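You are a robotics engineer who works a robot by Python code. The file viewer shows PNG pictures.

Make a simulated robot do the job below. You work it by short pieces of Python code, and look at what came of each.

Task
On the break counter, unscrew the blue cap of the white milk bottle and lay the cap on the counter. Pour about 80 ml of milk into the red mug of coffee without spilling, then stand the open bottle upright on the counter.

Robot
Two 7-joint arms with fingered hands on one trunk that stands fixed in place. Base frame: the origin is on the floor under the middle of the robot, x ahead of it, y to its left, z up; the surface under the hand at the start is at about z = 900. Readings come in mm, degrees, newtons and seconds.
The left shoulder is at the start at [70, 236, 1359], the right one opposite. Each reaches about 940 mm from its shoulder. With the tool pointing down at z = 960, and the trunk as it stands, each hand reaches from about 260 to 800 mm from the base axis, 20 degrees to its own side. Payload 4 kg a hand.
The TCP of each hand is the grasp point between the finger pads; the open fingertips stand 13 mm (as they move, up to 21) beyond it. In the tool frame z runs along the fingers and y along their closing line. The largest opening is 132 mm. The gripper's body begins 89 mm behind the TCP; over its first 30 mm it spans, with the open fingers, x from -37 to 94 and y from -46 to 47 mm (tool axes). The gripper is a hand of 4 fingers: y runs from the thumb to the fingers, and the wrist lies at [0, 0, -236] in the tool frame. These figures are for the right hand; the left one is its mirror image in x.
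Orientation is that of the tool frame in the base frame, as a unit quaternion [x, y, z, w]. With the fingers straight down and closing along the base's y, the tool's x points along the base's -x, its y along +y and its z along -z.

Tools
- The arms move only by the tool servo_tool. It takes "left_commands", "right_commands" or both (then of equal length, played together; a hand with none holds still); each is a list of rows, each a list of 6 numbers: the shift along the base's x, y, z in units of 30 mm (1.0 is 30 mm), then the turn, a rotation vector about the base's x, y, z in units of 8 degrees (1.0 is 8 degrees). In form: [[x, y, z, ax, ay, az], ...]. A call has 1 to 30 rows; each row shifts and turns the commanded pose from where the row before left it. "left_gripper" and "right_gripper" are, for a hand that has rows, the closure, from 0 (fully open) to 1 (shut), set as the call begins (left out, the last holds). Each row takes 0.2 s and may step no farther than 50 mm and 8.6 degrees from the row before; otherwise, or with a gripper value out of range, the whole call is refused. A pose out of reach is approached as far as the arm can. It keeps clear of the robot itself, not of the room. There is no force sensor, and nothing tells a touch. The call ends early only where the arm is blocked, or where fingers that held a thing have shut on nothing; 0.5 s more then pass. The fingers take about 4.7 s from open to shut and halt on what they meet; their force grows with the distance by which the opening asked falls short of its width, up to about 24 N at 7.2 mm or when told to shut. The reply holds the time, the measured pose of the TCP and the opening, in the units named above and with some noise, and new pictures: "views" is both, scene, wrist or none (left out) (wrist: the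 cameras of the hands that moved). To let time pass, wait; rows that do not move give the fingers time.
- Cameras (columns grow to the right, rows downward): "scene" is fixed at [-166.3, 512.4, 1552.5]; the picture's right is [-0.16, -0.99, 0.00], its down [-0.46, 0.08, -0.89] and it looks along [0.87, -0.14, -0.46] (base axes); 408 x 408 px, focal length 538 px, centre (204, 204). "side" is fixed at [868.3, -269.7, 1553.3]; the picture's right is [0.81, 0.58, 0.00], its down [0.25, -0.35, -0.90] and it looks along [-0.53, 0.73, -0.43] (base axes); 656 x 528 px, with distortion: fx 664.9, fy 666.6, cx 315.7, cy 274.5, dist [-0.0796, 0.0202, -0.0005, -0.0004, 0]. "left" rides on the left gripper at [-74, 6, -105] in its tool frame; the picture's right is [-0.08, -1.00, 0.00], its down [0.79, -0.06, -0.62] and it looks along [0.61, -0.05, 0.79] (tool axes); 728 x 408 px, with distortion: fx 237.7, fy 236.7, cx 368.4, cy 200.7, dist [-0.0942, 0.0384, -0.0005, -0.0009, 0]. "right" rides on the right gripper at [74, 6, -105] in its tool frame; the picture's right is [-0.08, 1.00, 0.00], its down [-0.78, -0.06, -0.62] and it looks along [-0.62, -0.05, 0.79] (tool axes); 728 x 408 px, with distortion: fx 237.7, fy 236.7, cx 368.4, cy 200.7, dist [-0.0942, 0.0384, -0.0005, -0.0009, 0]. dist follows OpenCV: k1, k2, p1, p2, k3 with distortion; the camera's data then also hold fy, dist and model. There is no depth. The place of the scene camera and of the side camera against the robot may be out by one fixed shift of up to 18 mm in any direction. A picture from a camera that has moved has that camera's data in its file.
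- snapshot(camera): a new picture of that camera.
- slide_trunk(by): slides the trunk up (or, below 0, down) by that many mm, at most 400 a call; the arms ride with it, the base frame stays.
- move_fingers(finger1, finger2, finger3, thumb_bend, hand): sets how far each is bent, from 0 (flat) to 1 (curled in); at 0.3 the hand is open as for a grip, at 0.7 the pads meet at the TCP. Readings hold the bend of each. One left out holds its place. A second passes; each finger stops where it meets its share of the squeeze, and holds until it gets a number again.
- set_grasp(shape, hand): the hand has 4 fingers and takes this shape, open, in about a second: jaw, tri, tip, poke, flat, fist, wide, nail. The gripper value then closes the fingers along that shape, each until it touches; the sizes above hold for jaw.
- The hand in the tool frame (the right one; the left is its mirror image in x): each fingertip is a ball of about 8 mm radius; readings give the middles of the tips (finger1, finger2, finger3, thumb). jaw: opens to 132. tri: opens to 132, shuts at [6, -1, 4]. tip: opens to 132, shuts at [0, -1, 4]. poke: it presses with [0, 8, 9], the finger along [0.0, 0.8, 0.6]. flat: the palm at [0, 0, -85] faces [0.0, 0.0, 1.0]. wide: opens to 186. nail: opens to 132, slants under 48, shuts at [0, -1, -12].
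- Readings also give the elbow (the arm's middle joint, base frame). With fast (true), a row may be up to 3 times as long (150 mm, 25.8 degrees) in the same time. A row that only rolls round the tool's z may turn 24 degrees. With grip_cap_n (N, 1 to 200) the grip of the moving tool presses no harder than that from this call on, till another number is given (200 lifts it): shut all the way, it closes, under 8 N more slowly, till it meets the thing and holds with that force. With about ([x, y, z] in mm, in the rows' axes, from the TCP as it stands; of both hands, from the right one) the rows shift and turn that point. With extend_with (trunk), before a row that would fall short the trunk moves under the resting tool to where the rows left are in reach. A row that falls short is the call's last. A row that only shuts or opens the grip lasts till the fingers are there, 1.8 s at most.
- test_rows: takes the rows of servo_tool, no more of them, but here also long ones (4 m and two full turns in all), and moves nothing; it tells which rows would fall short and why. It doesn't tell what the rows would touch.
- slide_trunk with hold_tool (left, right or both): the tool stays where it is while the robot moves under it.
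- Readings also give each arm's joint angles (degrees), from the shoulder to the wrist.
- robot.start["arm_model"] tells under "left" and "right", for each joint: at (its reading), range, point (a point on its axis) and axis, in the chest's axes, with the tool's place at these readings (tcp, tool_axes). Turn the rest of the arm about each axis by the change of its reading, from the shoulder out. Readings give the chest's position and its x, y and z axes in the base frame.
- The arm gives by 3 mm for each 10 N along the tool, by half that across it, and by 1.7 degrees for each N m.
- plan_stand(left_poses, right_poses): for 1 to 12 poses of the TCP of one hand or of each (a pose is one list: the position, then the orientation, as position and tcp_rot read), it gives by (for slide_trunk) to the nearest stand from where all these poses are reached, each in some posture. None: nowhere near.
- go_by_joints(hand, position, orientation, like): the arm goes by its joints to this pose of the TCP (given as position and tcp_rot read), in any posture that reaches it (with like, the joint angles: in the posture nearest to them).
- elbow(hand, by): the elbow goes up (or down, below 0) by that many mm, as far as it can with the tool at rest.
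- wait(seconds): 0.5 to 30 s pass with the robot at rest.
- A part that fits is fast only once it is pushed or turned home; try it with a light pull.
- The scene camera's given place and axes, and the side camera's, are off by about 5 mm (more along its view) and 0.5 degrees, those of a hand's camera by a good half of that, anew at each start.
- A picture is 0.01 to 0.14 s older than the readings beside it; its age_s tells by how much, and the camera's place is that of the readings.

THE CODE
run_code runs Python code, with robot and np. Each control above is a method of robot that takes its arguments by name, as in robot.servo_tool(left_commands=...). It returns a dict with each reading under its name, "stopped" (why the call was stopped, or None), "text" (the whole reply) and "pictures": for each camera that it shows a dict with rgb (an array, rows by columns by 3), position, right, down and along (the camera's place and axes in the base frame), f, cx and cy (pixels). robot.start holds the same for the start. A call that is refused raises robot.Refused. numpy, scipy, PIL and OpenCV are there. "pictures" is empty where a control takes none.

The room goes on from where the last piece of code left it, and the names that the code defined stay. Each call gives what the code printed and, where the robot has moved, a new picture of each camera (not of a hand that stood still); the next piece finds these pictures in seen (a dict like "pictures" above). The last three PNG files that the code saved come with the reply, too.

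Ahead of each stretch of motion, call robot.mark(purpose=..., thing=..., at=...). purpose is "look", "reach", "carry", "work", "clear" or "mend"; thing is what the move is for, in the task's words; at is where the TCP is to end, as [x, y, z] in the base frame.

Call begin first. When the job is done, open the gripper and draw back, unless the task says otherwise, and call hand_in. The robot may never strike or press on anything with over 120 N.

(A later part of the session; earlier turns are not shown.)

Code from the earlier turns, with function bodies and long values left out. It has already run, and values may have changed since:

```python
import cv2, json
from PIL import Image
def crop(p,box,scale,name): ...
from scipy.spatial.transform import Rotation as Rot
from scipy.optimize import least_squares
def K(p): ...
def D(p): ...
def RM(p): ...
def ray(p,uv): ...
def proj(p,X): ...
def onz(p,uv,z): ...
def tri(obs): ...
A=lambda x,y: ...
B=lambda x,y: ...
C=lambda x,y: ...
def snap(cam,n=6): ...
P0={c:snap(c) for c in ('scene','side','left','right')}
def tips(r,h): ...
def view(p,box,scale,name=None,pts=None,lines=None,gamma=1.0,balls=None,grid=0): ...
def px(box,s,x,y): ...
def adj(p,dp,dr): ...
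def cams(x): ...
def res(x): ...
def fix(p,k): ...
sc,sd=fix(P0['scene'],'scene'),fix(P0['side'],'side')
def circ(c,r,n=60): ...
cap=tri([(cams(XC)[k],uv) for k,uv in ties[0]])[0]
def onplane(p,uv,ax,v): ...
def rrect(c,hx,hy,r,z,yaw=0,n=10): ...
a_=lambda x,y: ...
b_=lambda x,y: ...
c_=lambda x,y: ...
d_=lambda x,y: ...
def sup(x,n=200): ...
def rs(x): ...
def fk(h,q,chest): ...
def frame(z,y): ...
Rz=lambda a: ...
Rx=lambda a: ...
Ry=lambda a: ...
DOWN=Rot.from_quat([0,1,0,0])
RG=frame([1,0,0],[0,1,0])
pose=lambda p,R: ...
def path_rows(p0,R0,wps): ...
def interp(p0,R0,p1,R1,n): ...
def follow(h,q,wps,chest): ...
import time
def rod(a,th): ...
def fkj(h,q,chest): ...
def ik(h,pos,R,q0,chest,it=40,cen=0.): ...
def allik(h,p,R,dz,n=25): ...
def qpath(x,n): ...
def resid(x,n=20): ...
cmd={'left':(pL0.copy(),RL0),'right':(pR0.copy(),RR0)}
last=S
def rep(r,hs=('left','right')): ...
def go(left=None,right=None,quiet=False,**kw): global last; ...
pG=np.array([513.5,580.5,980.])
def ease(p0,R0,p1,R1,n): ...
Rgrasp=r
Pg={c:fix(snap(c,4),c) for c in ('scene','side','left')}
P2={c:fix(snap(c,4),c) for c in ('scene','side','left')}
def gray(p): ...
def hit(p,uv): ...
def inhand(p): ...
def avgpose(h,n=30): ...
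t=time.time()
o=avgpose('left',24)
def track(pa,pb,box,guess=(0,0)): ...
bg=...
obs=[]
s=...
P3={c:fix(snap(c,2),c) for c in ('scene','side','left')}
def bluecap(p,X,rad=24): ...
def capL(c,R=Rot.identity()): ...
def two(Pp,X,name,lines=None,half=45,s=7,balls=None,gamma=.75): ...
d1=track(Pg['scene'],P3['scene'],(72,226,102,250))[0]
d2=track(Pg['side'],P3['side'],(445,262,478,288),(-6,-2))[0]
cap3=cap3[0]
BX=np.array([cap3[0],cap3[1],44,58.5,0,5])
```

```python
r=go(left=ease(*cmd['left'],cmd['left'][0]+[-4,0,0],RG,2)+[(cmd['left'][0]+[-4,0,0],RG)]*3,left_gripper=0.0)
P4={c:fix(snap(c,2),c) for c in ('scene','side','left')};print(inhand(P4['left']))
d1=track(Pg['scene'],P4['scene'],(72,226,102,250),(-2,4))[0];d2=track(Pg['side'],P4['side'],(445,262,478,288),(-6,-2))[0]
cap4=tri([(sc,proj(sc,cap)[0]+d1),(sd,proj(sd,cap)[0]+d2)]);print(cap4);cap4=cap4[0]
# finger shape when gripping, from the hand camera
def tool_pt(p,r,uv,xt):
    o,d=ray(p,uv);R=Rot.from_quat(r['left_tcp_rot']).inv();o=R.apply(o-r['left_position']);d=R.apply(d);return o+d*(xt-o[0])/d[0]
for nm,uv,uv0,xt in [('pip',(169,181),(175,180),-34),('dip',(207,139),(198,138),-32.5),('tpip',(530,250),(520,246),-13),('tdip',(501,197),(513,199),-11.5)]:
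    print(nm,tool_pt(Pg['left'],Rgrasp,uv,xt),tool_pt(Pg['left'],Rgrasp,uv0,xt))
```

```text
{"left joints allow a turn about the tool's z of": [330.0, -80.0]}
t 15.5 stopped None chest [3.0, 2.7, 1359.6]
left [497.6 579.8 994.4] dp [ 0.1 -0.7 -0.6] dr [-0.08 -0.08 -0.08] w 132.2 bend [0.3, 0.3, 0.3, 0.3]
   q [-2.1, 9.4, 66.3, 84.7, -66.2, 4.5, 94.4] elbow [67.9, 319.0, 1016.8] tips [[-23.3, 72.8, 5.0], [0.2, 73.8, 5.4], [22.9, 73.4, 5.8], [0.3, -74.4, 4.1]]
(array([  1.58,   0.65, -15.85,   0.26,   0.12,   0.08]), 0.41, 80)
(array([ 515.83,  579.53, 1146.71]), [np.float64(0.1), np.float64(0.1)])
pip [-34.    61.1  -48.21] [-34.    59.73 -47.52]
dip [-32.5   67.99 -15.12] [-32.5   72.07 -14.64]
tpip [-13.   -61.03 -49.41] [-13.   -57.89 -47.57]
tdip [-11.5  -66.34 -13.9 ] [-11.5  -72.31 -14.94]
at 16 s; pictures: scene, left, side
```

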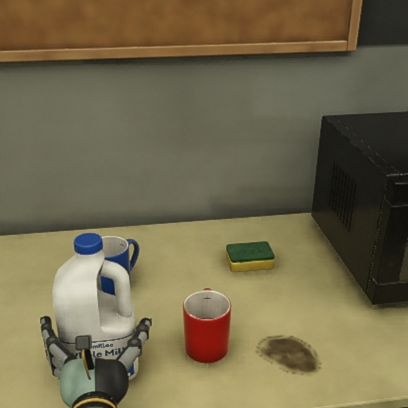

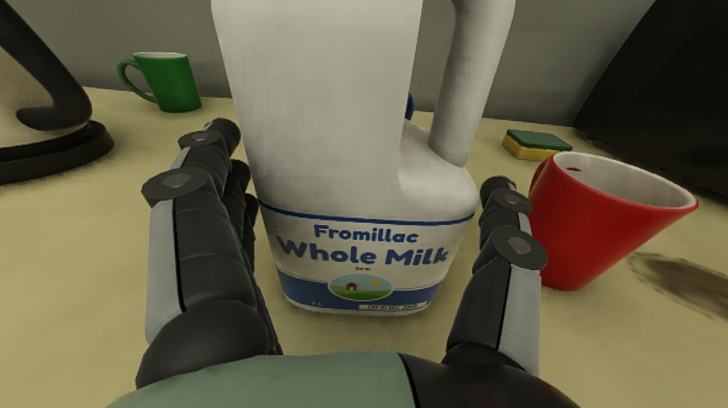

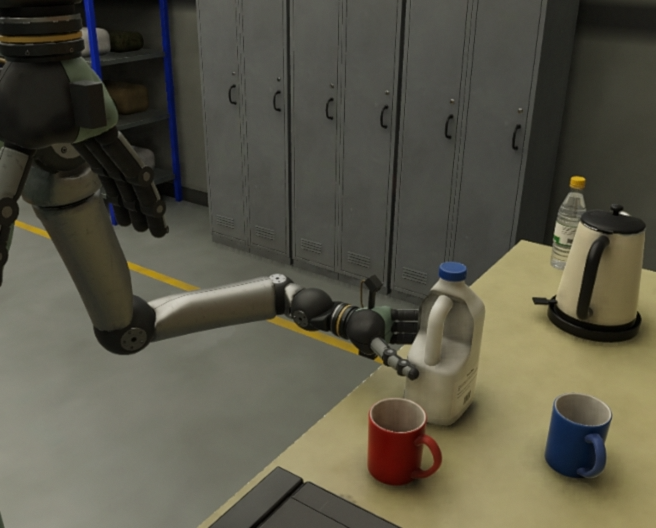

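```python
pG=np.array([508.5,580.3,979.])
r=go(left=ease(*cmd['left'],pG,RG,4))
P5={c:fix(snap(c,1),c) for c in ('left',)};print(inhand(P5['left']))
r=go(left=[cmd['left']]*12,left_gripper=1.0)
P6={c:fix(snap(c,2),c) for c in ('scene','side','left')};print(inhand(P6['left']));R6=r
for nm,box in [('pip',(140,168,205,205)),('dip',(188,128,228,148)),('tpip',(500,232,560,278)),('tdip',(486,187,522,210))]:
    try:print(nm,track(Pg['left'],P6['left'],box))
    except:pass
Image.fromarray(np.hstack([view(P6['scene'],(30,290,160,408),6,gamma=.7),view(P6['side'],(370,300,500,418),6,gamma=.7)])).save('a.png')
```

```text
{"left joints allow a turn about the tool's z of": [330.0, -90.0]}
t 16.6 stopped None chest [3.0, 2.7, 1359.6]
left [508.1 580.8 978.6] dp [-0.4  0.5 -0.4] dr [ 0.   -0.16  0.  ] w 132.2 bend [0.3, 0.3, 0.3, 0.3]
   q [-1.2, 10.2, 64.7, 80.4, -65.0, 5.6, 91.4] elbow [77.1, 325.9, 1022.6] tips [[-23.0, 74.4, 4.4], [-0.5, 73.6, 6.2], [22.9, 73.4, 5.8], [0.3, -74.4, 4.1]]
(array([-9.56,  0.12,  0.81, -0.05,  0.1 , -0.56]), 0.11, 80)
{"left joints allow a turn about the tool's z of": [330.0, -90.0]}
t 20.4 stopped None chest [2.5, 1.2, 1358.6]
left [508.3 580.6 978.6] dp [-0.2  0.3 -0.4] dr [-0.08 -0.08  0.08] w 111.5 bend [0.36, 0.37, 0.36, 0.36]
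   q [-1.1, 9.9, 64.7, 80.7, -64.7, 5.3, 91.5] elbow [79.2, 322.3, 1022.8] tips [[-23.0, 63.3, 4.4], [0.3, 63.0, 4.9], [23.0, 63.2, 5.4], [-0.2, -65.4, 4.8]]
(array([-9.76,  0.48,  0.76, -0.01, -0.01, -0.85]), 0.11, 80)
pip (array([-6.86,  1.63]), 0.986)
dip (array([-4.3 ,  0.93]), 0.986)
tpip (array([4.23, 2.29]), 0.971)
tdip (array([11.86,  5.48]), 0.777)
at 20 s; pictures: scene, left, side, a.png
```

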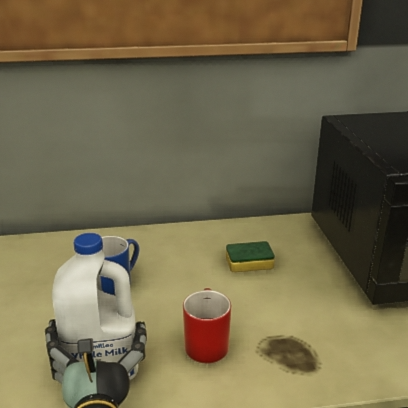

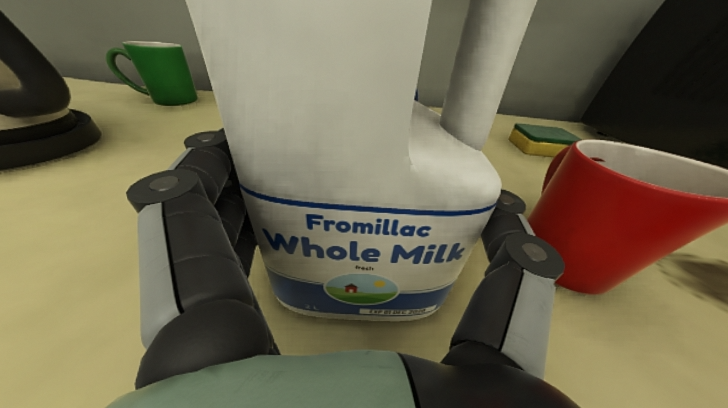

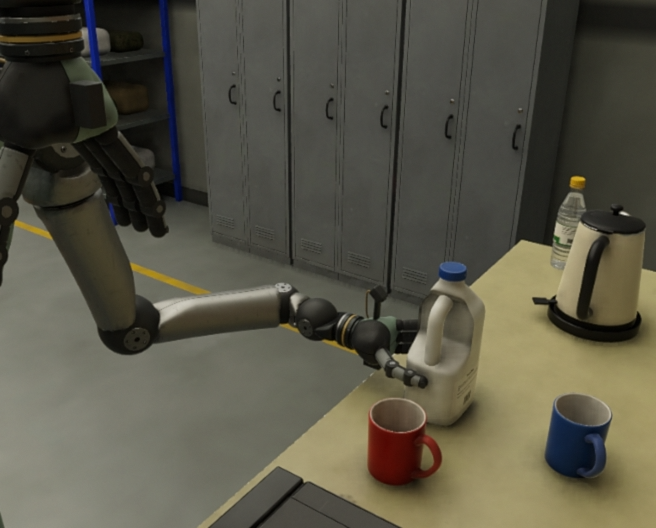

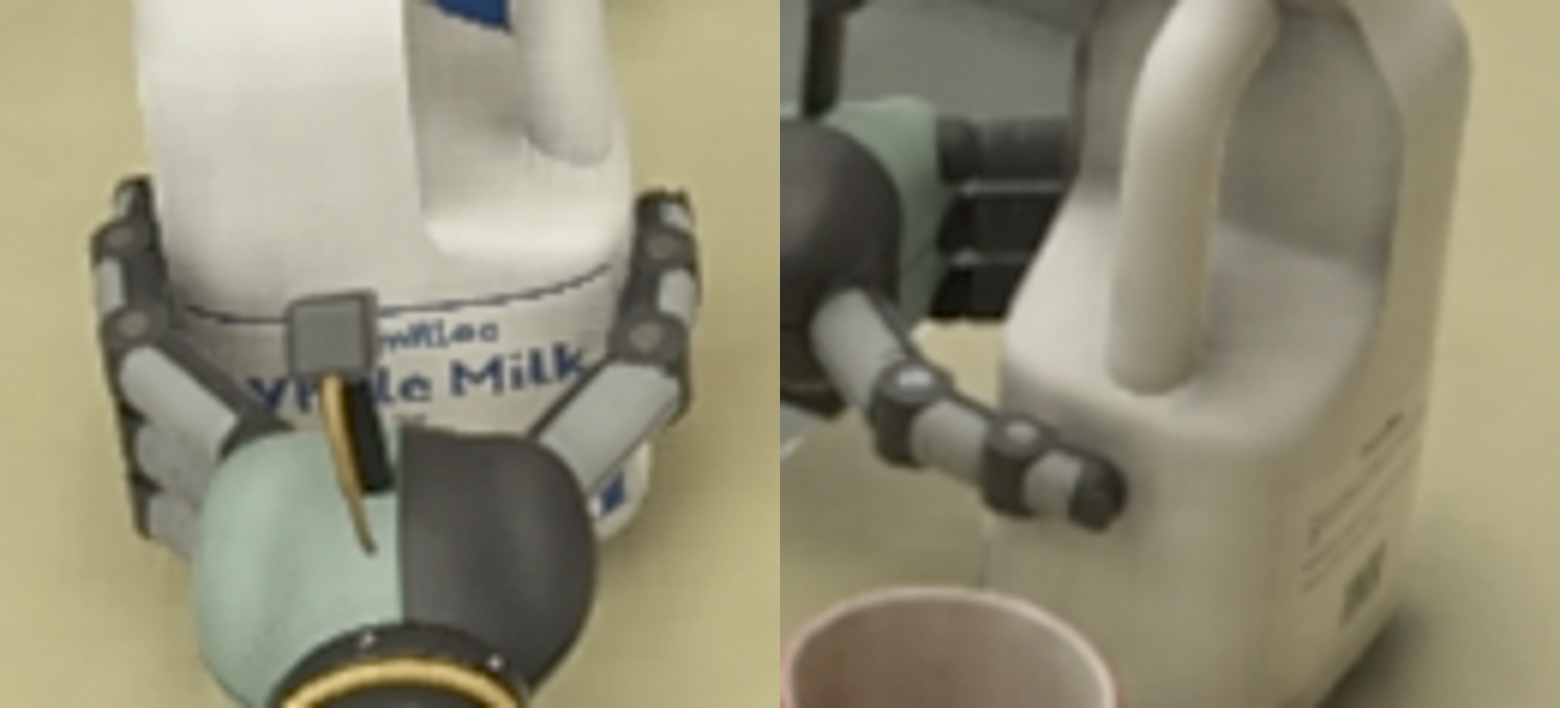

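```python
robot.mark(purpose='carry',thing='white milk bottle',at=[430,155,1000])
r=go(left=ease(*cmd['left'],pG+[0,0,13],RG,5))
P7={c:fix(snap(c,2),c) for c in ('scene','side','left')};print(inhand(P7['left']))
d1=track(Pg['scene'],P7['scene'],(72,226,102,250),(-2,-1))[0];d2=track(Pg['side'],P7['side'],(445,262,478,288),(-6,-7))[0]
print(tri([(sc,proj(sc,cap)[0]+d1),(sd,proj(sd,cap)[0]+d2)]))
```

```text
{"left joints allow a turn about the tool's z of": [330.0, -80.0]}
t 22.4 stopped None chest [4.4, 2.8, 1359.2]
left [508.2 581.1 991.3] dp [-0.3  0.8 -0.7] dr [-0.24  0.16  0.08] w 111.4 bend [0.36, 0.37, 0.36, 0.36]
   q [-1.2, 9.5, 65.2, 84.0, -65.1, 3.8, 94.1] elbow [78.6, 320.3, 1019.7] tips [[-23.0, 63.3, 4.4], [0.3, 63.0, 4.9], [23.8, 63.3, 5.1], [-0.1, -64.8, 4.4]]
(array([-9.83,  0.53,  0.36,  0.02,  0.93, -0.92]), 0.12, 80)
(array([ 519.77,  579.68, 1159.98]), [np.float64(0.0), np.float64(0.0)])
at 22 s; pictures: scene, left, side
```

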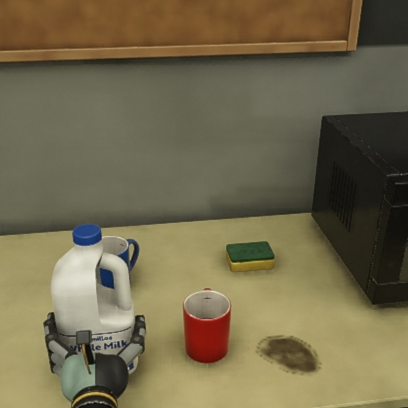

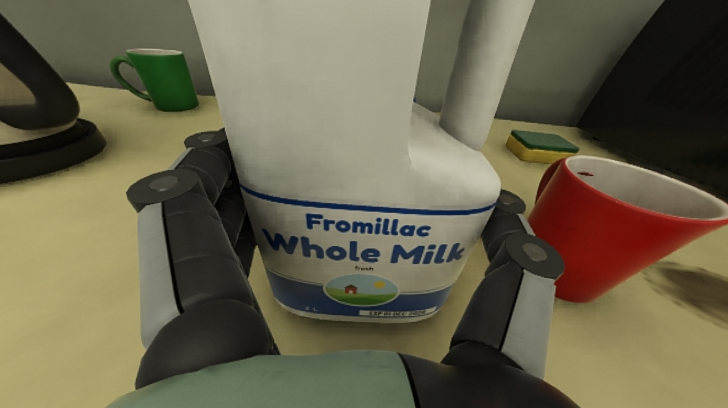

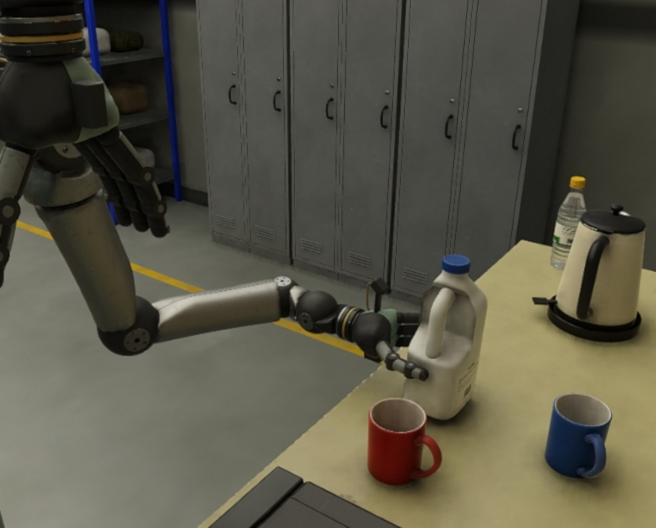

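```python
from scipy.interpolate import PchipInterpolator
def smooth(h,wps,n,e=.8):
    ps=np.array([cmd[h][0]]+[np.array(w[0],float) for w in wps]);R0=cmd[h][1]
    rv=np.array([np.zeros(3)]+[(w[1]*R0.inv()).as_rotvec() for w in wps])
    d=np.r_[0,np.cumsum(np.hypot(np.linalg.norm(np.diff(ps,axis=0),axis=1),150*np.linalg.norm(np.diff(rv,axis=0),axis=1)))]
    t=np.arange(1,n+1)/n;u=((1-e)*t+e*(3*t**2-2*t**3))*d[-1]
    f=PchipInterpolator(d,np.c_[ps,rv])(u);return [(x[:3],Rot.from_rotvec(x[3:])*R0) for x in f]
RU=Rz(-22)*RG
WL=smooth('left',[([450,530,997],RG),([424,455,998],RG),([421,350,998],Rz(-3)*RG),([434,165,995],RU)],26)
def clear_mug(p,R):
    pts=(R*RG.inv()).apply(sup([8,0,44,58.5,0,5]))+p;return np.linalg.norm(pts[:,:2]-[532,403],axis=1).min()-39
print(min(clear_mug(*w) for w in WL))
RC=Rz(-68)*DOWN
WR=[cmd['right']]*10+smooth('right',[([444,161,1215],RC)],16)
t=robot.test_rows(left_commands=path_rows(*cmd['left'],WL),right_commands=path_rows(*cmd['right'],WR))['text'];print(t)
t2=robot.test_rows(right_commands=path_rows(*cmd['right'],WR[11::2]+[([444,161,1167],Rz(a)*RC) for a in range(0,331,22)]))['text'];print(t2)
if t.startswith('every') and min(clear_mug(*w) for w in WL)>12:
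    robot.mark(purpose='carry',thing='white milk bottle',at=[434,165,995])
    r=go(left=WL,right=WR,right_gripper=0.42)
    P8={c:fix(snap(c,2),c) for c in ('scene','side','left','right')};print(inhand(P8['left']))
```

```text
18.444051923185803
every row is in reach
left fingertips at the last pose, as now bent (base frame): [[463.0, 223.0, 1018.0], [462.0, 222.0, 995.0], [463.0, 223.0, 972.0], [414.0, 103.0, 995.0]]
right fingertips at the last pose, as now bent (base frame): [[503.0, 209.0, 1210.0], [512.0, 187.0, 1210.0], [520.0, 166.0, 1210.0], [373.0, 131.0, 1211.0]]
every row is in reach
right fingertips at the last pose, as now bent (base frame): [[519.0, 172.0, 1162.0], [516.0, 149.0, 1162.0], [513.0, 126.0, 1162.0], [369.0, 169.0, 1163.0]]
{"left joints allow a turn about the tool's z of": [280.0, -80.0], "right joints allow a turn about the tool's z of": [10.0, -70.0]}
t 29.7 stopped None chest [3.0, 1.7, 1359.1]
left [434.6 166.  995.6] dp [0.6 1.  0.6] dr [-0.17 -0.05  0.32] w 111.1 bend [0.36, 0.37, 0.36, 0.36]
   q [-40.0, -1.8, 10.5, 122.7, -31.2, 8.9, 91.0] elbow [-127.6, 231.5, 1071.1] tips [[-23.0, 63.3, 4.4], [0.3, 63.0, 4.9], [23.8, 63.3, 5.1], [-0.1, -64.8, 4.4]]
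right [ 443.2  160.  1215.7] dp [-0.8 -1.   0.7] dr [-0.09  0.06  0.33] w 76.3 bend [0.47, 0.47, 0.47, 0.47]
   q [127.8, -14.5, -104.2, 78.7, -73.4, 40.4, 162.3] elbow [330.8, -120.7, 1556.0] tips [[22.2, 46.2, 5.3], [0.3, 46.6, 4.6], [-22.8, 46.5, 5.0], [1.0, -48.0, 4.1]]
(array([-9.88,  0.52,  0.39,  0.  ,  1.07, -0.97]), 0.12, 80)
at 30 s; pictures: scene, right, left, side
```

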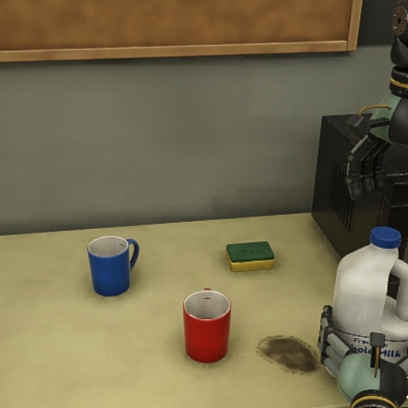

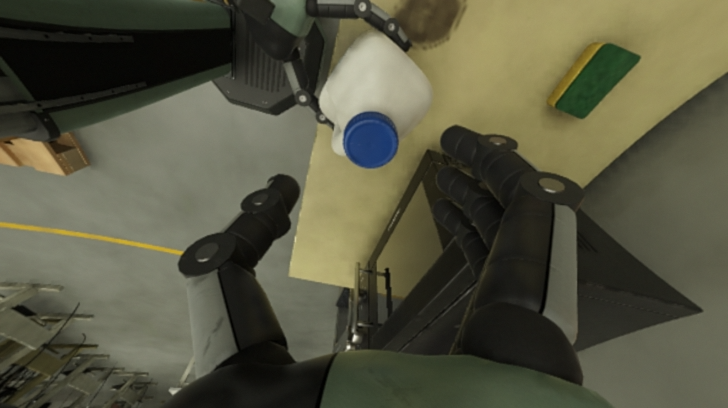

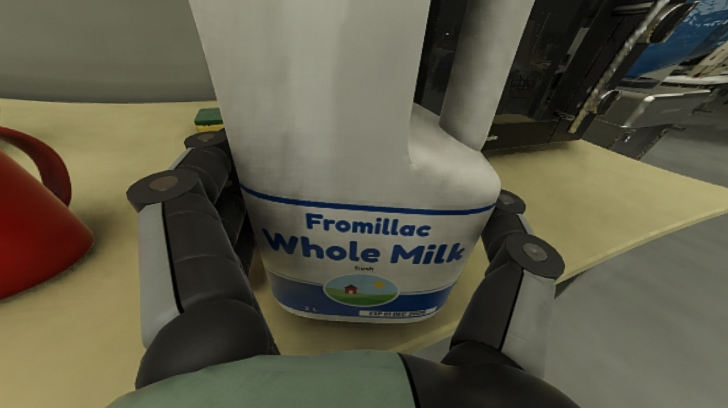

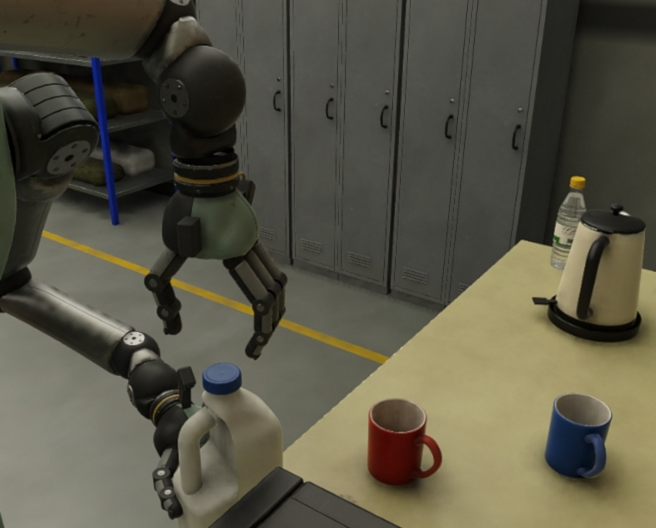

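```python
from scipy.spatial import ConvexHull
def blue_outline(p,X,rad):
    uv=proj(p,X)[0];u0,v0=(uv-rad).astype(int);u0=max(u0,0);v0=max(v0,0)
    im=cv2.resize(p['rgb'][v0:v0+2*rad,u0:u0+2*rad].astype(np.float32),None,fx=6,fy=6,interpolation=cv2.INTER_CUBIC)
    m=((im[...,2]-im[...,0])>12).astype(np.uint8)
    c=max(cv2.findContours(m,cv2.RETR_EXTERNAL,cv2.CHAIN_APPROX_NONE)[0],key=len)[:,0].astype(float)
    return ((c+.5)/6-.5+[u0,v0])[::6]
def caperr(p,ol,c,r,hh,R=Rot.identity()):
    uv=proj(p,R.apply(np.vstack([circ([0,0,0],r-1),circ([0,0,-1],r),circ([0,0,-hh],r)]))+c);E=ConvexHull(uv).equations
    return (ol@E[:,:2].T+E[:,2]).max(1)
X0=np.array([444,161,1163.])
OL={c:blue_outline(P8[c],X0,{'scene':22,'side':28,'right':45}[c]) for c in('scene','side','right')}
s=least_squares(lambda x:np.concatenate([caperr(P8[c],OL[c],x[:3],x[3],x[4]) for c in OL]),[*X0,20.3,13],loss='soft_l1',f_scale=.5);print(s.x,np.abs(s.fun).mean());capU=s.x[:3];CR=s.x[3:]
s=least_squares(lambda x:np.concatenate([caperr(P8[c],OL[c],x[:3],x[3],x[4]) for c in ('scene','side')]),[*X0,20.3,13],loss='soft_l1',f_scale=.5);print(s.x,np.abs(s.fun).mean())
s=least_squares(lambda x:caperr(P8['right'],OL['right'],x[:3],*CR),X0,loss='soft_l1',f_scale=.5);print(s.x,np.abs(s.fun).mean())
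two(P8,capU+[0,0,30],'a.png',capL(capU),half=65,s=6,balls=tips(last,'right'),gamma=.6)
view(P8['right'],(240,90,500,230),5,'b.png',lines=capL(capU),balls=tips(last,'right'),gamma=.7)
print(robot.test_rows(right_commands=path_rows(*cmd['right'],[([444,161,1167],Rz(a)*RC) for a in range(0,331,22)]))['text'])
```

```text
[ 443.22  162.04 1161.78   19.89   13.69] 0.667735116855475
[ 443.43  160.08 1163.04   19.93   14.11] 0.5180922943294923
[ 443.53  162.01 1160.89] 0.20253424045783128
every row is in reach
right fingertips at the last pose, as now bent (base frame): [[492.0, 176.0, 1162.0], [489.0, 153.0, 1162.0], [485.0, 130.0, 1162.0], [395.0, 166.0, 1163.0]]
at 30 s; pictures: scene, side, a.png, b.png
```

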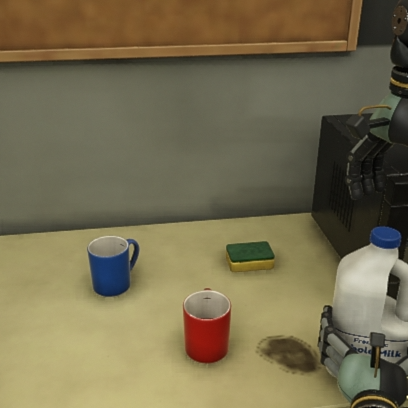

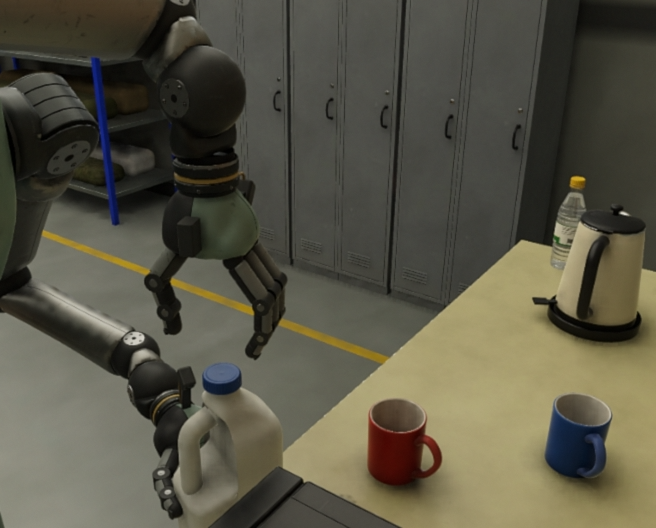

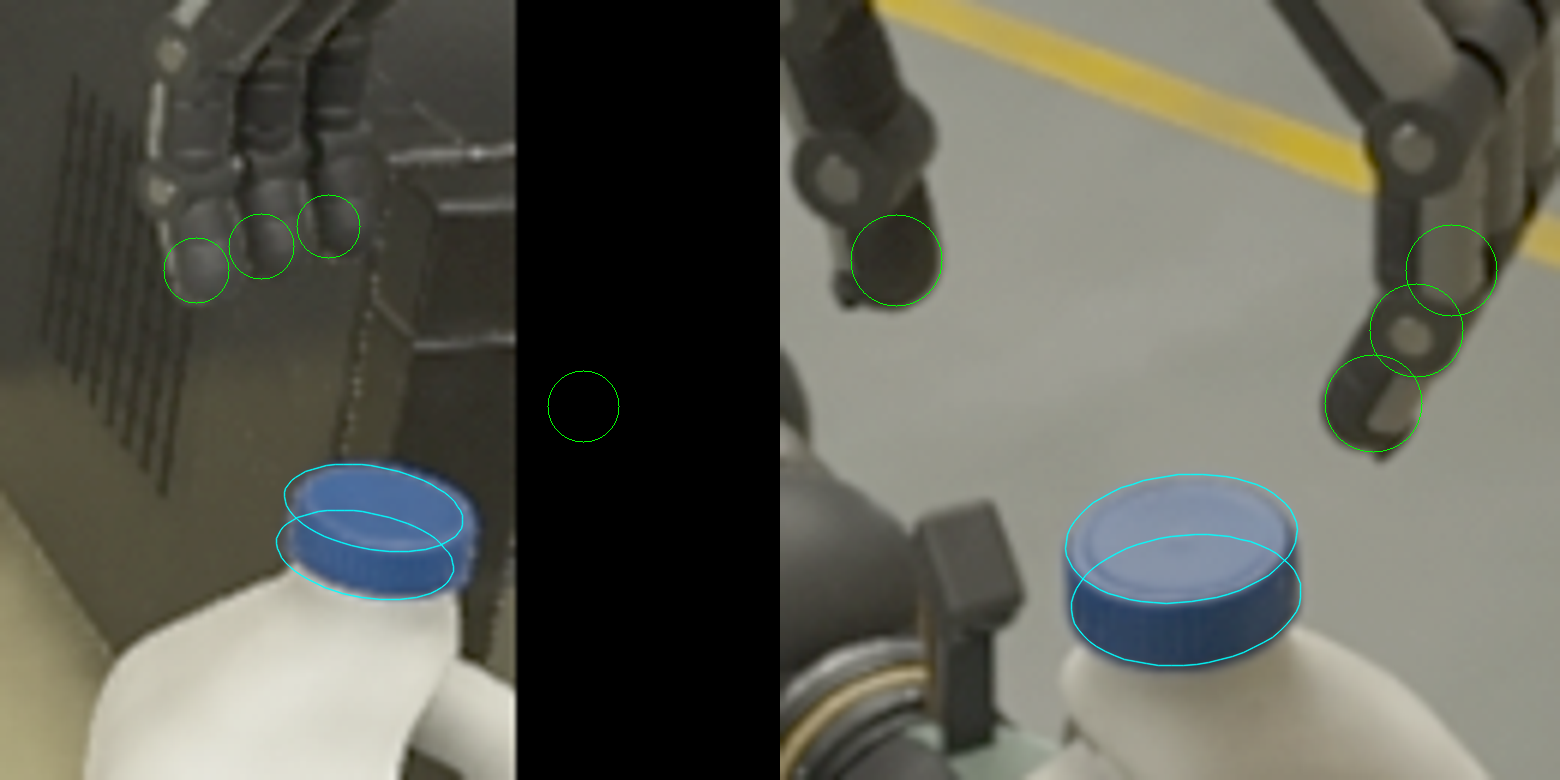

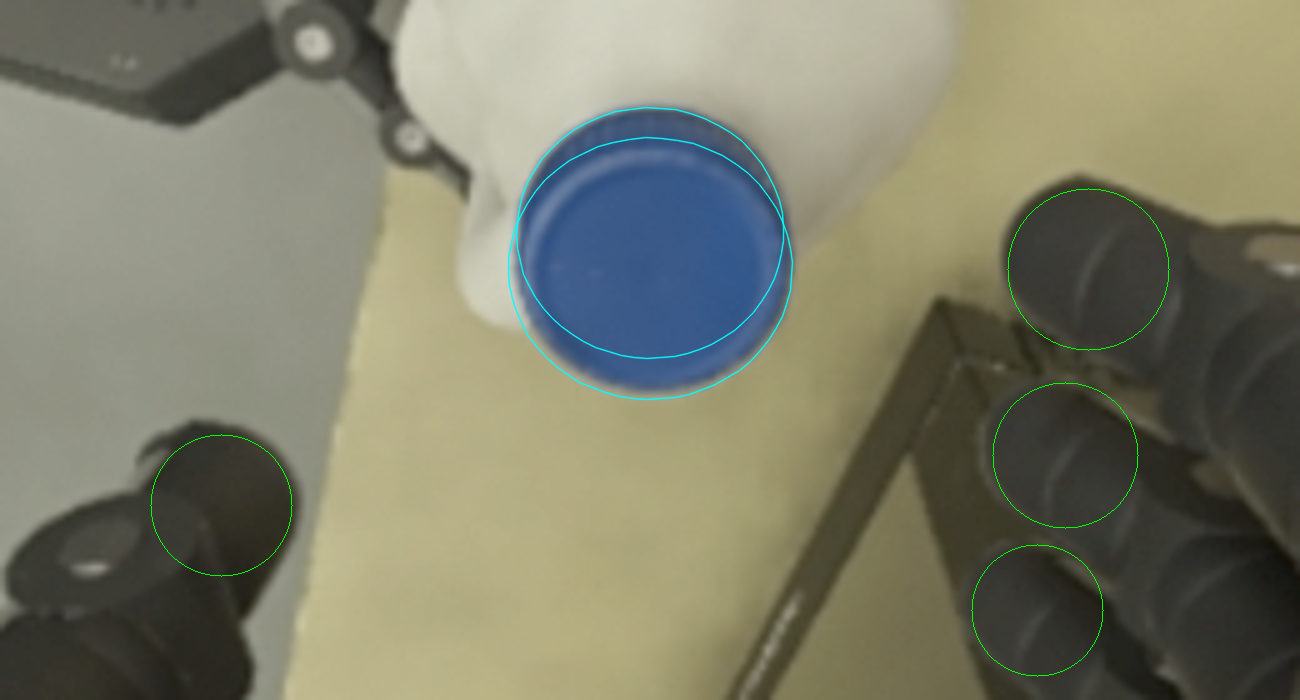

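```python
pC=np.array([443.8,162,1160.2])
robot.mark(purpose='reach',thing='blue cap',at=[float(v) for v in pC])
r=go(right=ease(*cmd['right'],pC,RC,6),right_gripper=0.55)
P9={c:fix(snap(c,2),c) for c in ('scene','side','right')}
ol=blue_outline(P9['right'],capU,60)
s=least_squares(lambda x:caperr(P9['right'],ol,x[:3],*CR),capU,loss='soft_l1',f_scale=.5);dd=s.x-r['right_position'];print(s.x,dd,np.abs(s.fun).mean())
if np.hypot(dd[0],dd[1])<2.2 and -1<dd[2]<4.5:
    r=go(right=[cmd['right']]*10,right_gripper=1.0)
    P9={c:fix(snap(c,2),c) for c in ('scene','side','right','left')};print(inhand(P9['left']))
two(P9,capU,'a.png',None,half=45,s=8,gamma=.6)
view(P9['right'],(240,100,500,280),5,'b.png',gamma=.6);
```

```text
{"right joints allow a turn about the tool's z of": [10.0, -80.0]}
t 31.4 stopped None chest [3.2, 1.8, 1359.1]
right [ 443.2  162.  1160.2] dp [-0.6  0.   0. ] dr [-0.19  0.13  0.33] w 58.8 bend [0.52, 0.52, 0.52, 0.52]
   q [121.5, -14.7, -105.5, 81.2, -70.9, 33.6, 165.1] elbow [355.2, -118.3, 1521.6] tips [[23.0, 37.8, 4.8], [0.2, 37.7, 5.2], [-22.9, 37.8, 5.3], [0.4, -39.6, 4.4]]
[ 443.28  161.92 1162.08] [ 0.08 -0.08  1.88] 0.2631158398531412
{"right joints allow a turn about the tool's z of": [10.0, -80.0]}
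t 35.5 stopped None chest [3.2, 1.9, 1359.1]
right [ 442.8  161.9 1160. ] dp [-1.  -0.1 -0.2] dr [-0.25  0.03  0.33] w 27.8 bend [0.67, 0.59, 0.67, 0.6]
   q [121.5, -14.7, -105.5, 81.4, -70.8, 33.4, 165.2] elbow [355.2, -118.3, 1521.6] tips [[23.2, 12.9, 4.5], [0.2, 26.6, 4.9], [-23.1, 13.8, 5.2], [-0.3, -26.5, 2.7]]
(array([-9.89,  0.52,  0.42, -0.03,  0.83, -0.99]), 0.12, 80)
at 36 s; pictures: scene, right, left, side, a.png, b.png
```

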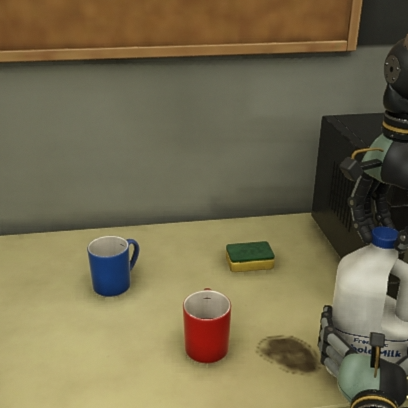

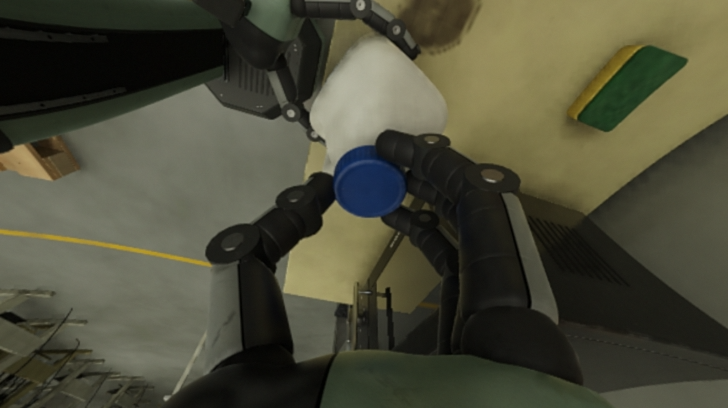

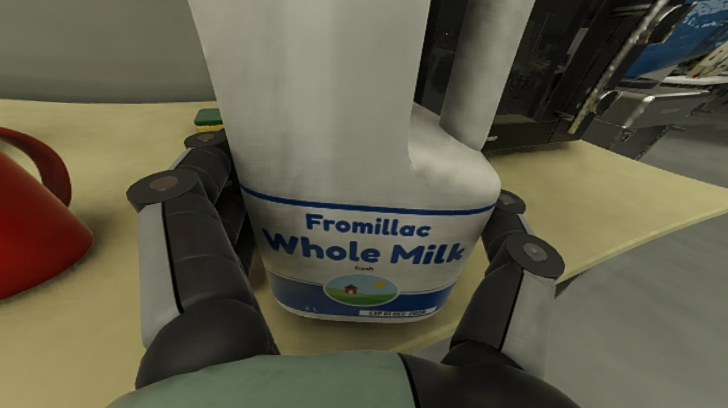

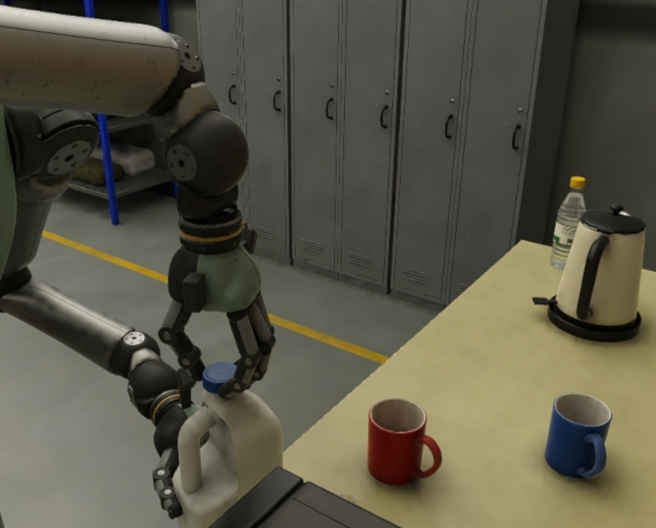

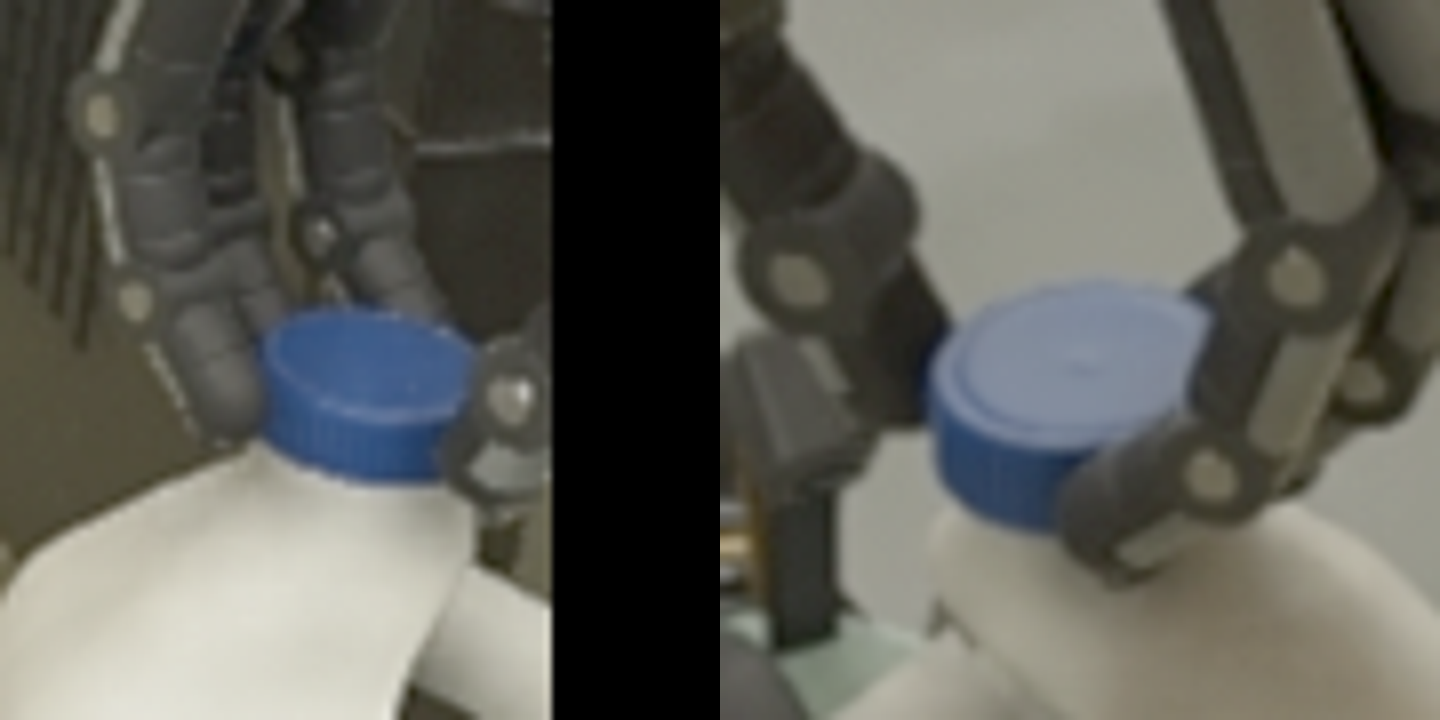

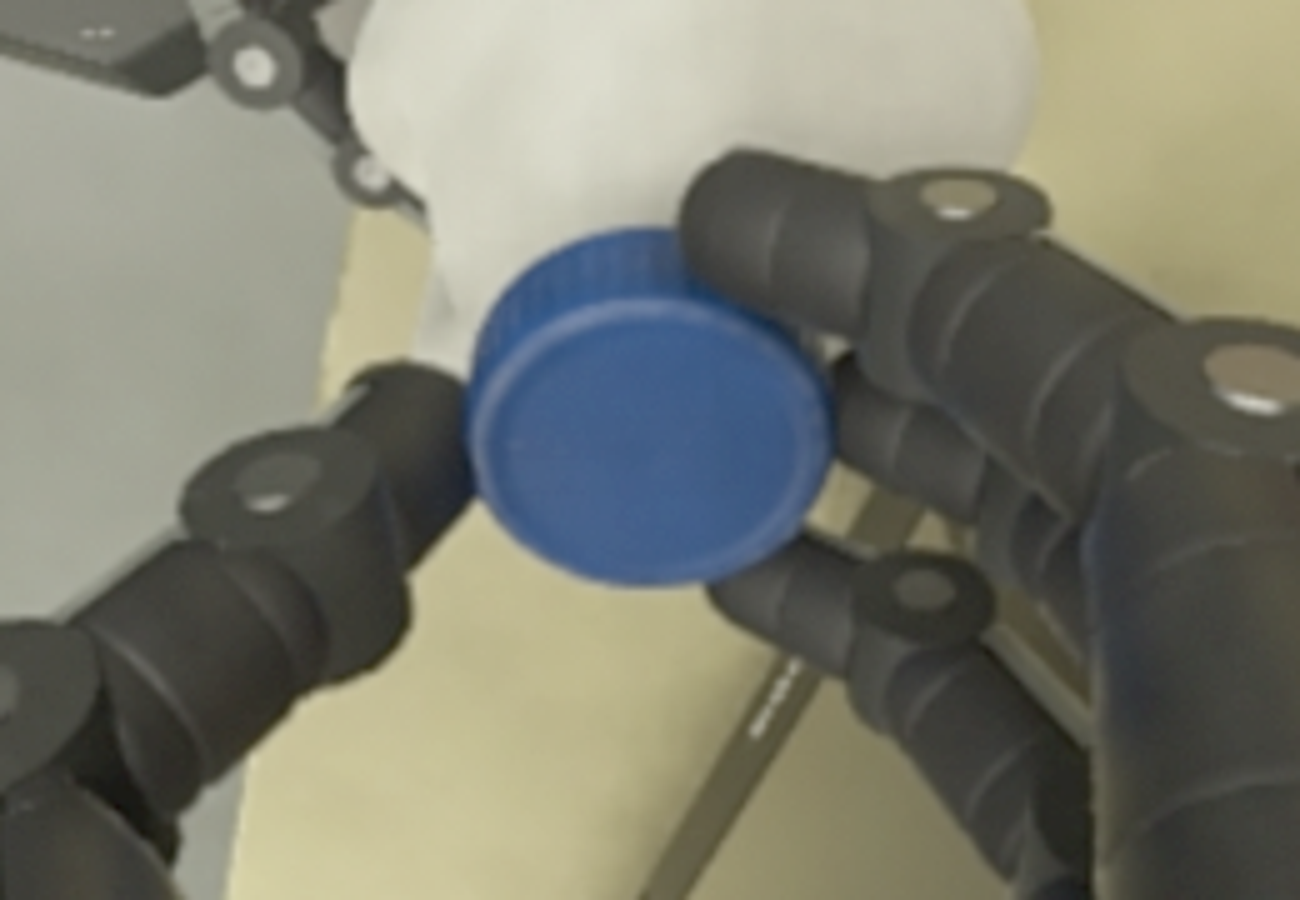

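```python
P9['right']=snap('right',8)
robot.mark(purpose='work',thing='blue cap',at=[443.8,162,1163.5])
ang=np.cumsum([5,8,12,15,18,17])
turn=lambda a:(pC+[0,0,3.3*a/360],Rz(a)*RC)
print(robot.test_rows(right_commands=path_rows(*cmd['right'],[turn(a) for a in list(ang)+list(range(90,331,20))]))['text'])
r=go(right=[turn(a) for a in ang]);rep(r,['left'])
P10={c:fix(snap(c,8 if c=='right' else 1),c) for c in ('scene','side','right','left')};print(inhand(P10['left']))
def enh(p):
    g=cv2.resize(gray(p)[140:222,328:412].astype(np.float32),None,fx=8,fy=8,interpolation=cv2.INTER_CUBIC);m=np.median(g[300:500,250:450])
    return np.clip((g/m-1)*400+150,0,255).astype(np.uint8)
Image.fromarray(np.hstack([enh(P9['right']),enh(P10['right'])])).save('a.png')
```

```text
every row is in reach
right fingertips at the last pose, as now bent (base frame): [[459.0, 181.0, 1158.0], [470.0, 157.0, 1159.0], [454.0, 136.0, 1159.0], [417.0, 164.0, 1161.0]]
{"right joints allow a turn about the tool's z of": [80.0, 0.0]}
t 37.2 stopped None chest [2.9, 1.9, 1359.1]
right [ 442.9  160.5 1160.4] dp [-0.9  -1.5  -0.49] dr [ 0.13 -0.22  0.11] w 27.8 bend [0.67, 0.59, 0.67, 0.6]
   q [131.3, -16.3, -116.2, 85.9, -52.5, 41.5, 100.0] elbow [322.4, -109.4, 1564.1] tips [[23.2, 12.9, 4.5], [0.2, 26.6, 4.9], [-23.1, 12.5, 5.1], [-0.8, -24.9, 3.2]]
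t 37.2 stopped None chest [2.9, 1.9, 1359.1]
left [434.6 165.9 996.1] dp [0.6 0.9 1.1] dr [-0.25 -0.03  0.24] w 110.6 bend [0.36, 0.37, 0.37, 0.37]
   q [-40.0, -1.9, 10.5, 122.7, -31.2, 9.0, 91.0] elbow [-130.2, 227.9, 1072.4] tips [[-23.2, 62.5, 4.8], [0.3, 63.0, 4.9], [22.6, 62.9, 5.5], [-0.1, -65.9, 3.2]]
(array([-10.13,   0.19,   0.41,  -0.05,   0.62,  -1.1 ]), 0.12, 80)
at 37 s; pictures: scene, right, left, side, a.png
```

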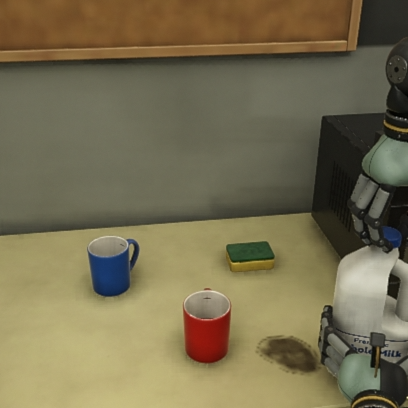

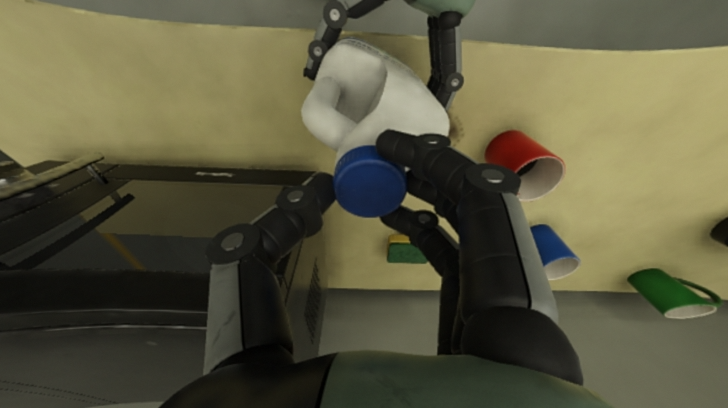

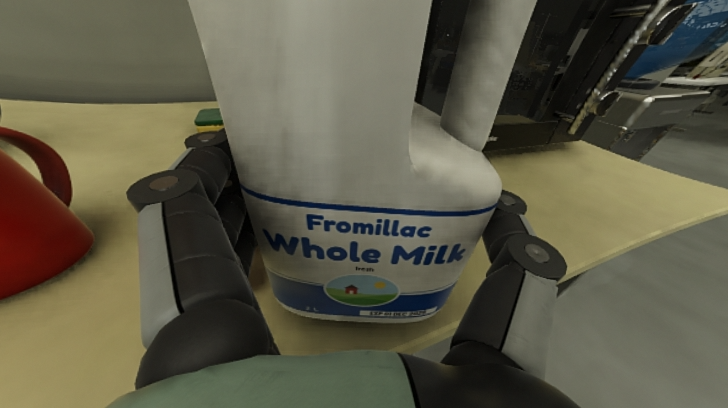

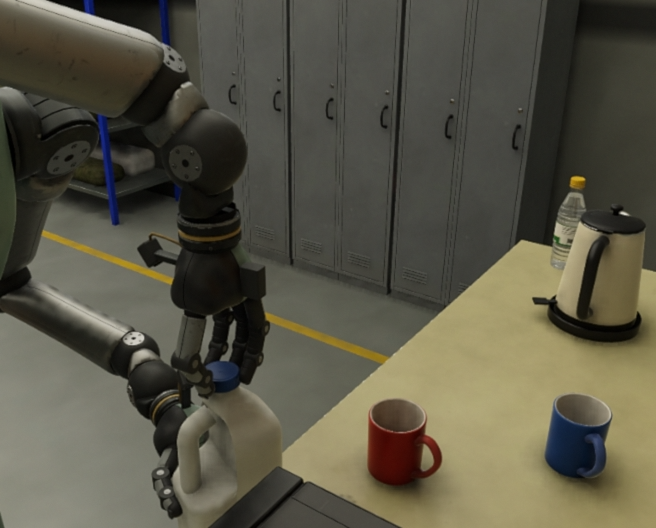

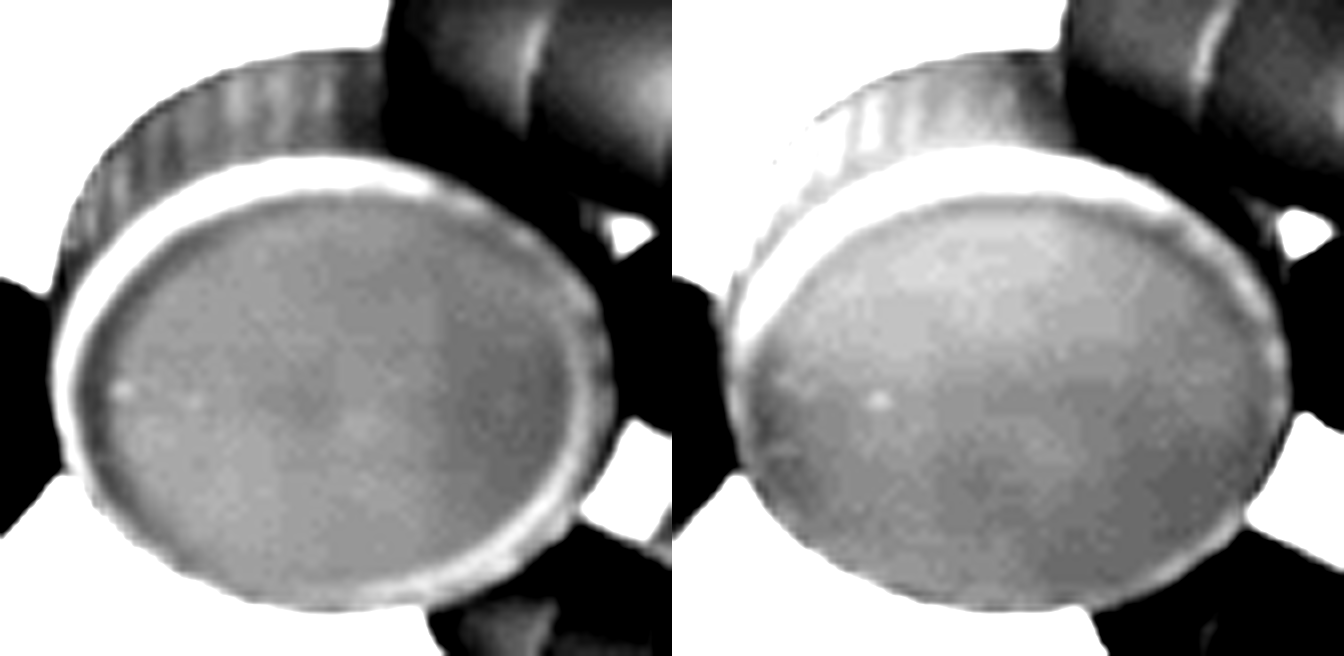

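```python
w=[turn(a) for a in list(np.linspace(90,330,13))+[340]]
t=robot.test_rows(right_commands=path_rows(*cmd['right'],w))['text'];print(t)
if t.startswith('every'):
    r=go(right=w);rep(r,['left'])
    P11={c:fix(snap(c,4 if c=='right' else 2),c) for c in ('scene','side','right','left')};print(inhand(P11['left']))
    Image.fromarray(np.hstack([enh(P10['right']),enh(P11['right'])])).save('a.png')
    two(P11,capU,'b.png',capL(capU),half=45,s=8,gamma=.6)
```

```text
every row is in reach
right fingertips at the last pose, as now bent (base frame): [[455.0, 184.0, 1159.0], [470.0, 161.0, 1159.0], [457.0, 138.0, 1159.0], [418.0, 160.0, 1161.0]]
{"right joints allow a turn about the tool's z of": [350.0, 0.0]}
t 40.4 stopped None chest [3.4, 2.2, 1358.8]
right [ 443.6  160.  1163.7] dp [-0.2  -2.    0.38] dr [-0.33  0.16 -0.06] w 27.2 bend [0.67, 0.59, 0.67, 0.6]
   q [132.7, -17.0, -117.8, 85.8, -50.1, 43.3, -163.7] elbow [317.1, -108.0, 1570.3] tips [[23.2, 12.9, 4.5], [0.2, 26.6, 4.9], [-23.1, 12.5, 5.1], [-0.8, -24.9, 3.2]]
t 40.4 stopped None chest [3.4, 2.2, 1358.8]
left [434.6 166.4 996. ] dp [0.6 1.4 1. ] dr [-0.17 -0.05  0.32] w 110.1 bend [0.37, 0.37, 0.37, 0.37]
   q [-40.0, -1.7, 10.5, 122.6, -31.2, 9.0, 90.9] elbow [-126.7, 229.4, 1071.6] tips [[-23.2, 62.5, 4.8], [0.3, 63.0, 4.9], [22.6, 62.9, 5.5], [-0.1, -65.9, 3.2]]
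(array([-10.18,  -0.01,   0.39,   0.03,   1.12,  -1.22]), 0.13, 80)
at 40 s; pictures: scene, right, left, side, a.png, b.png
```

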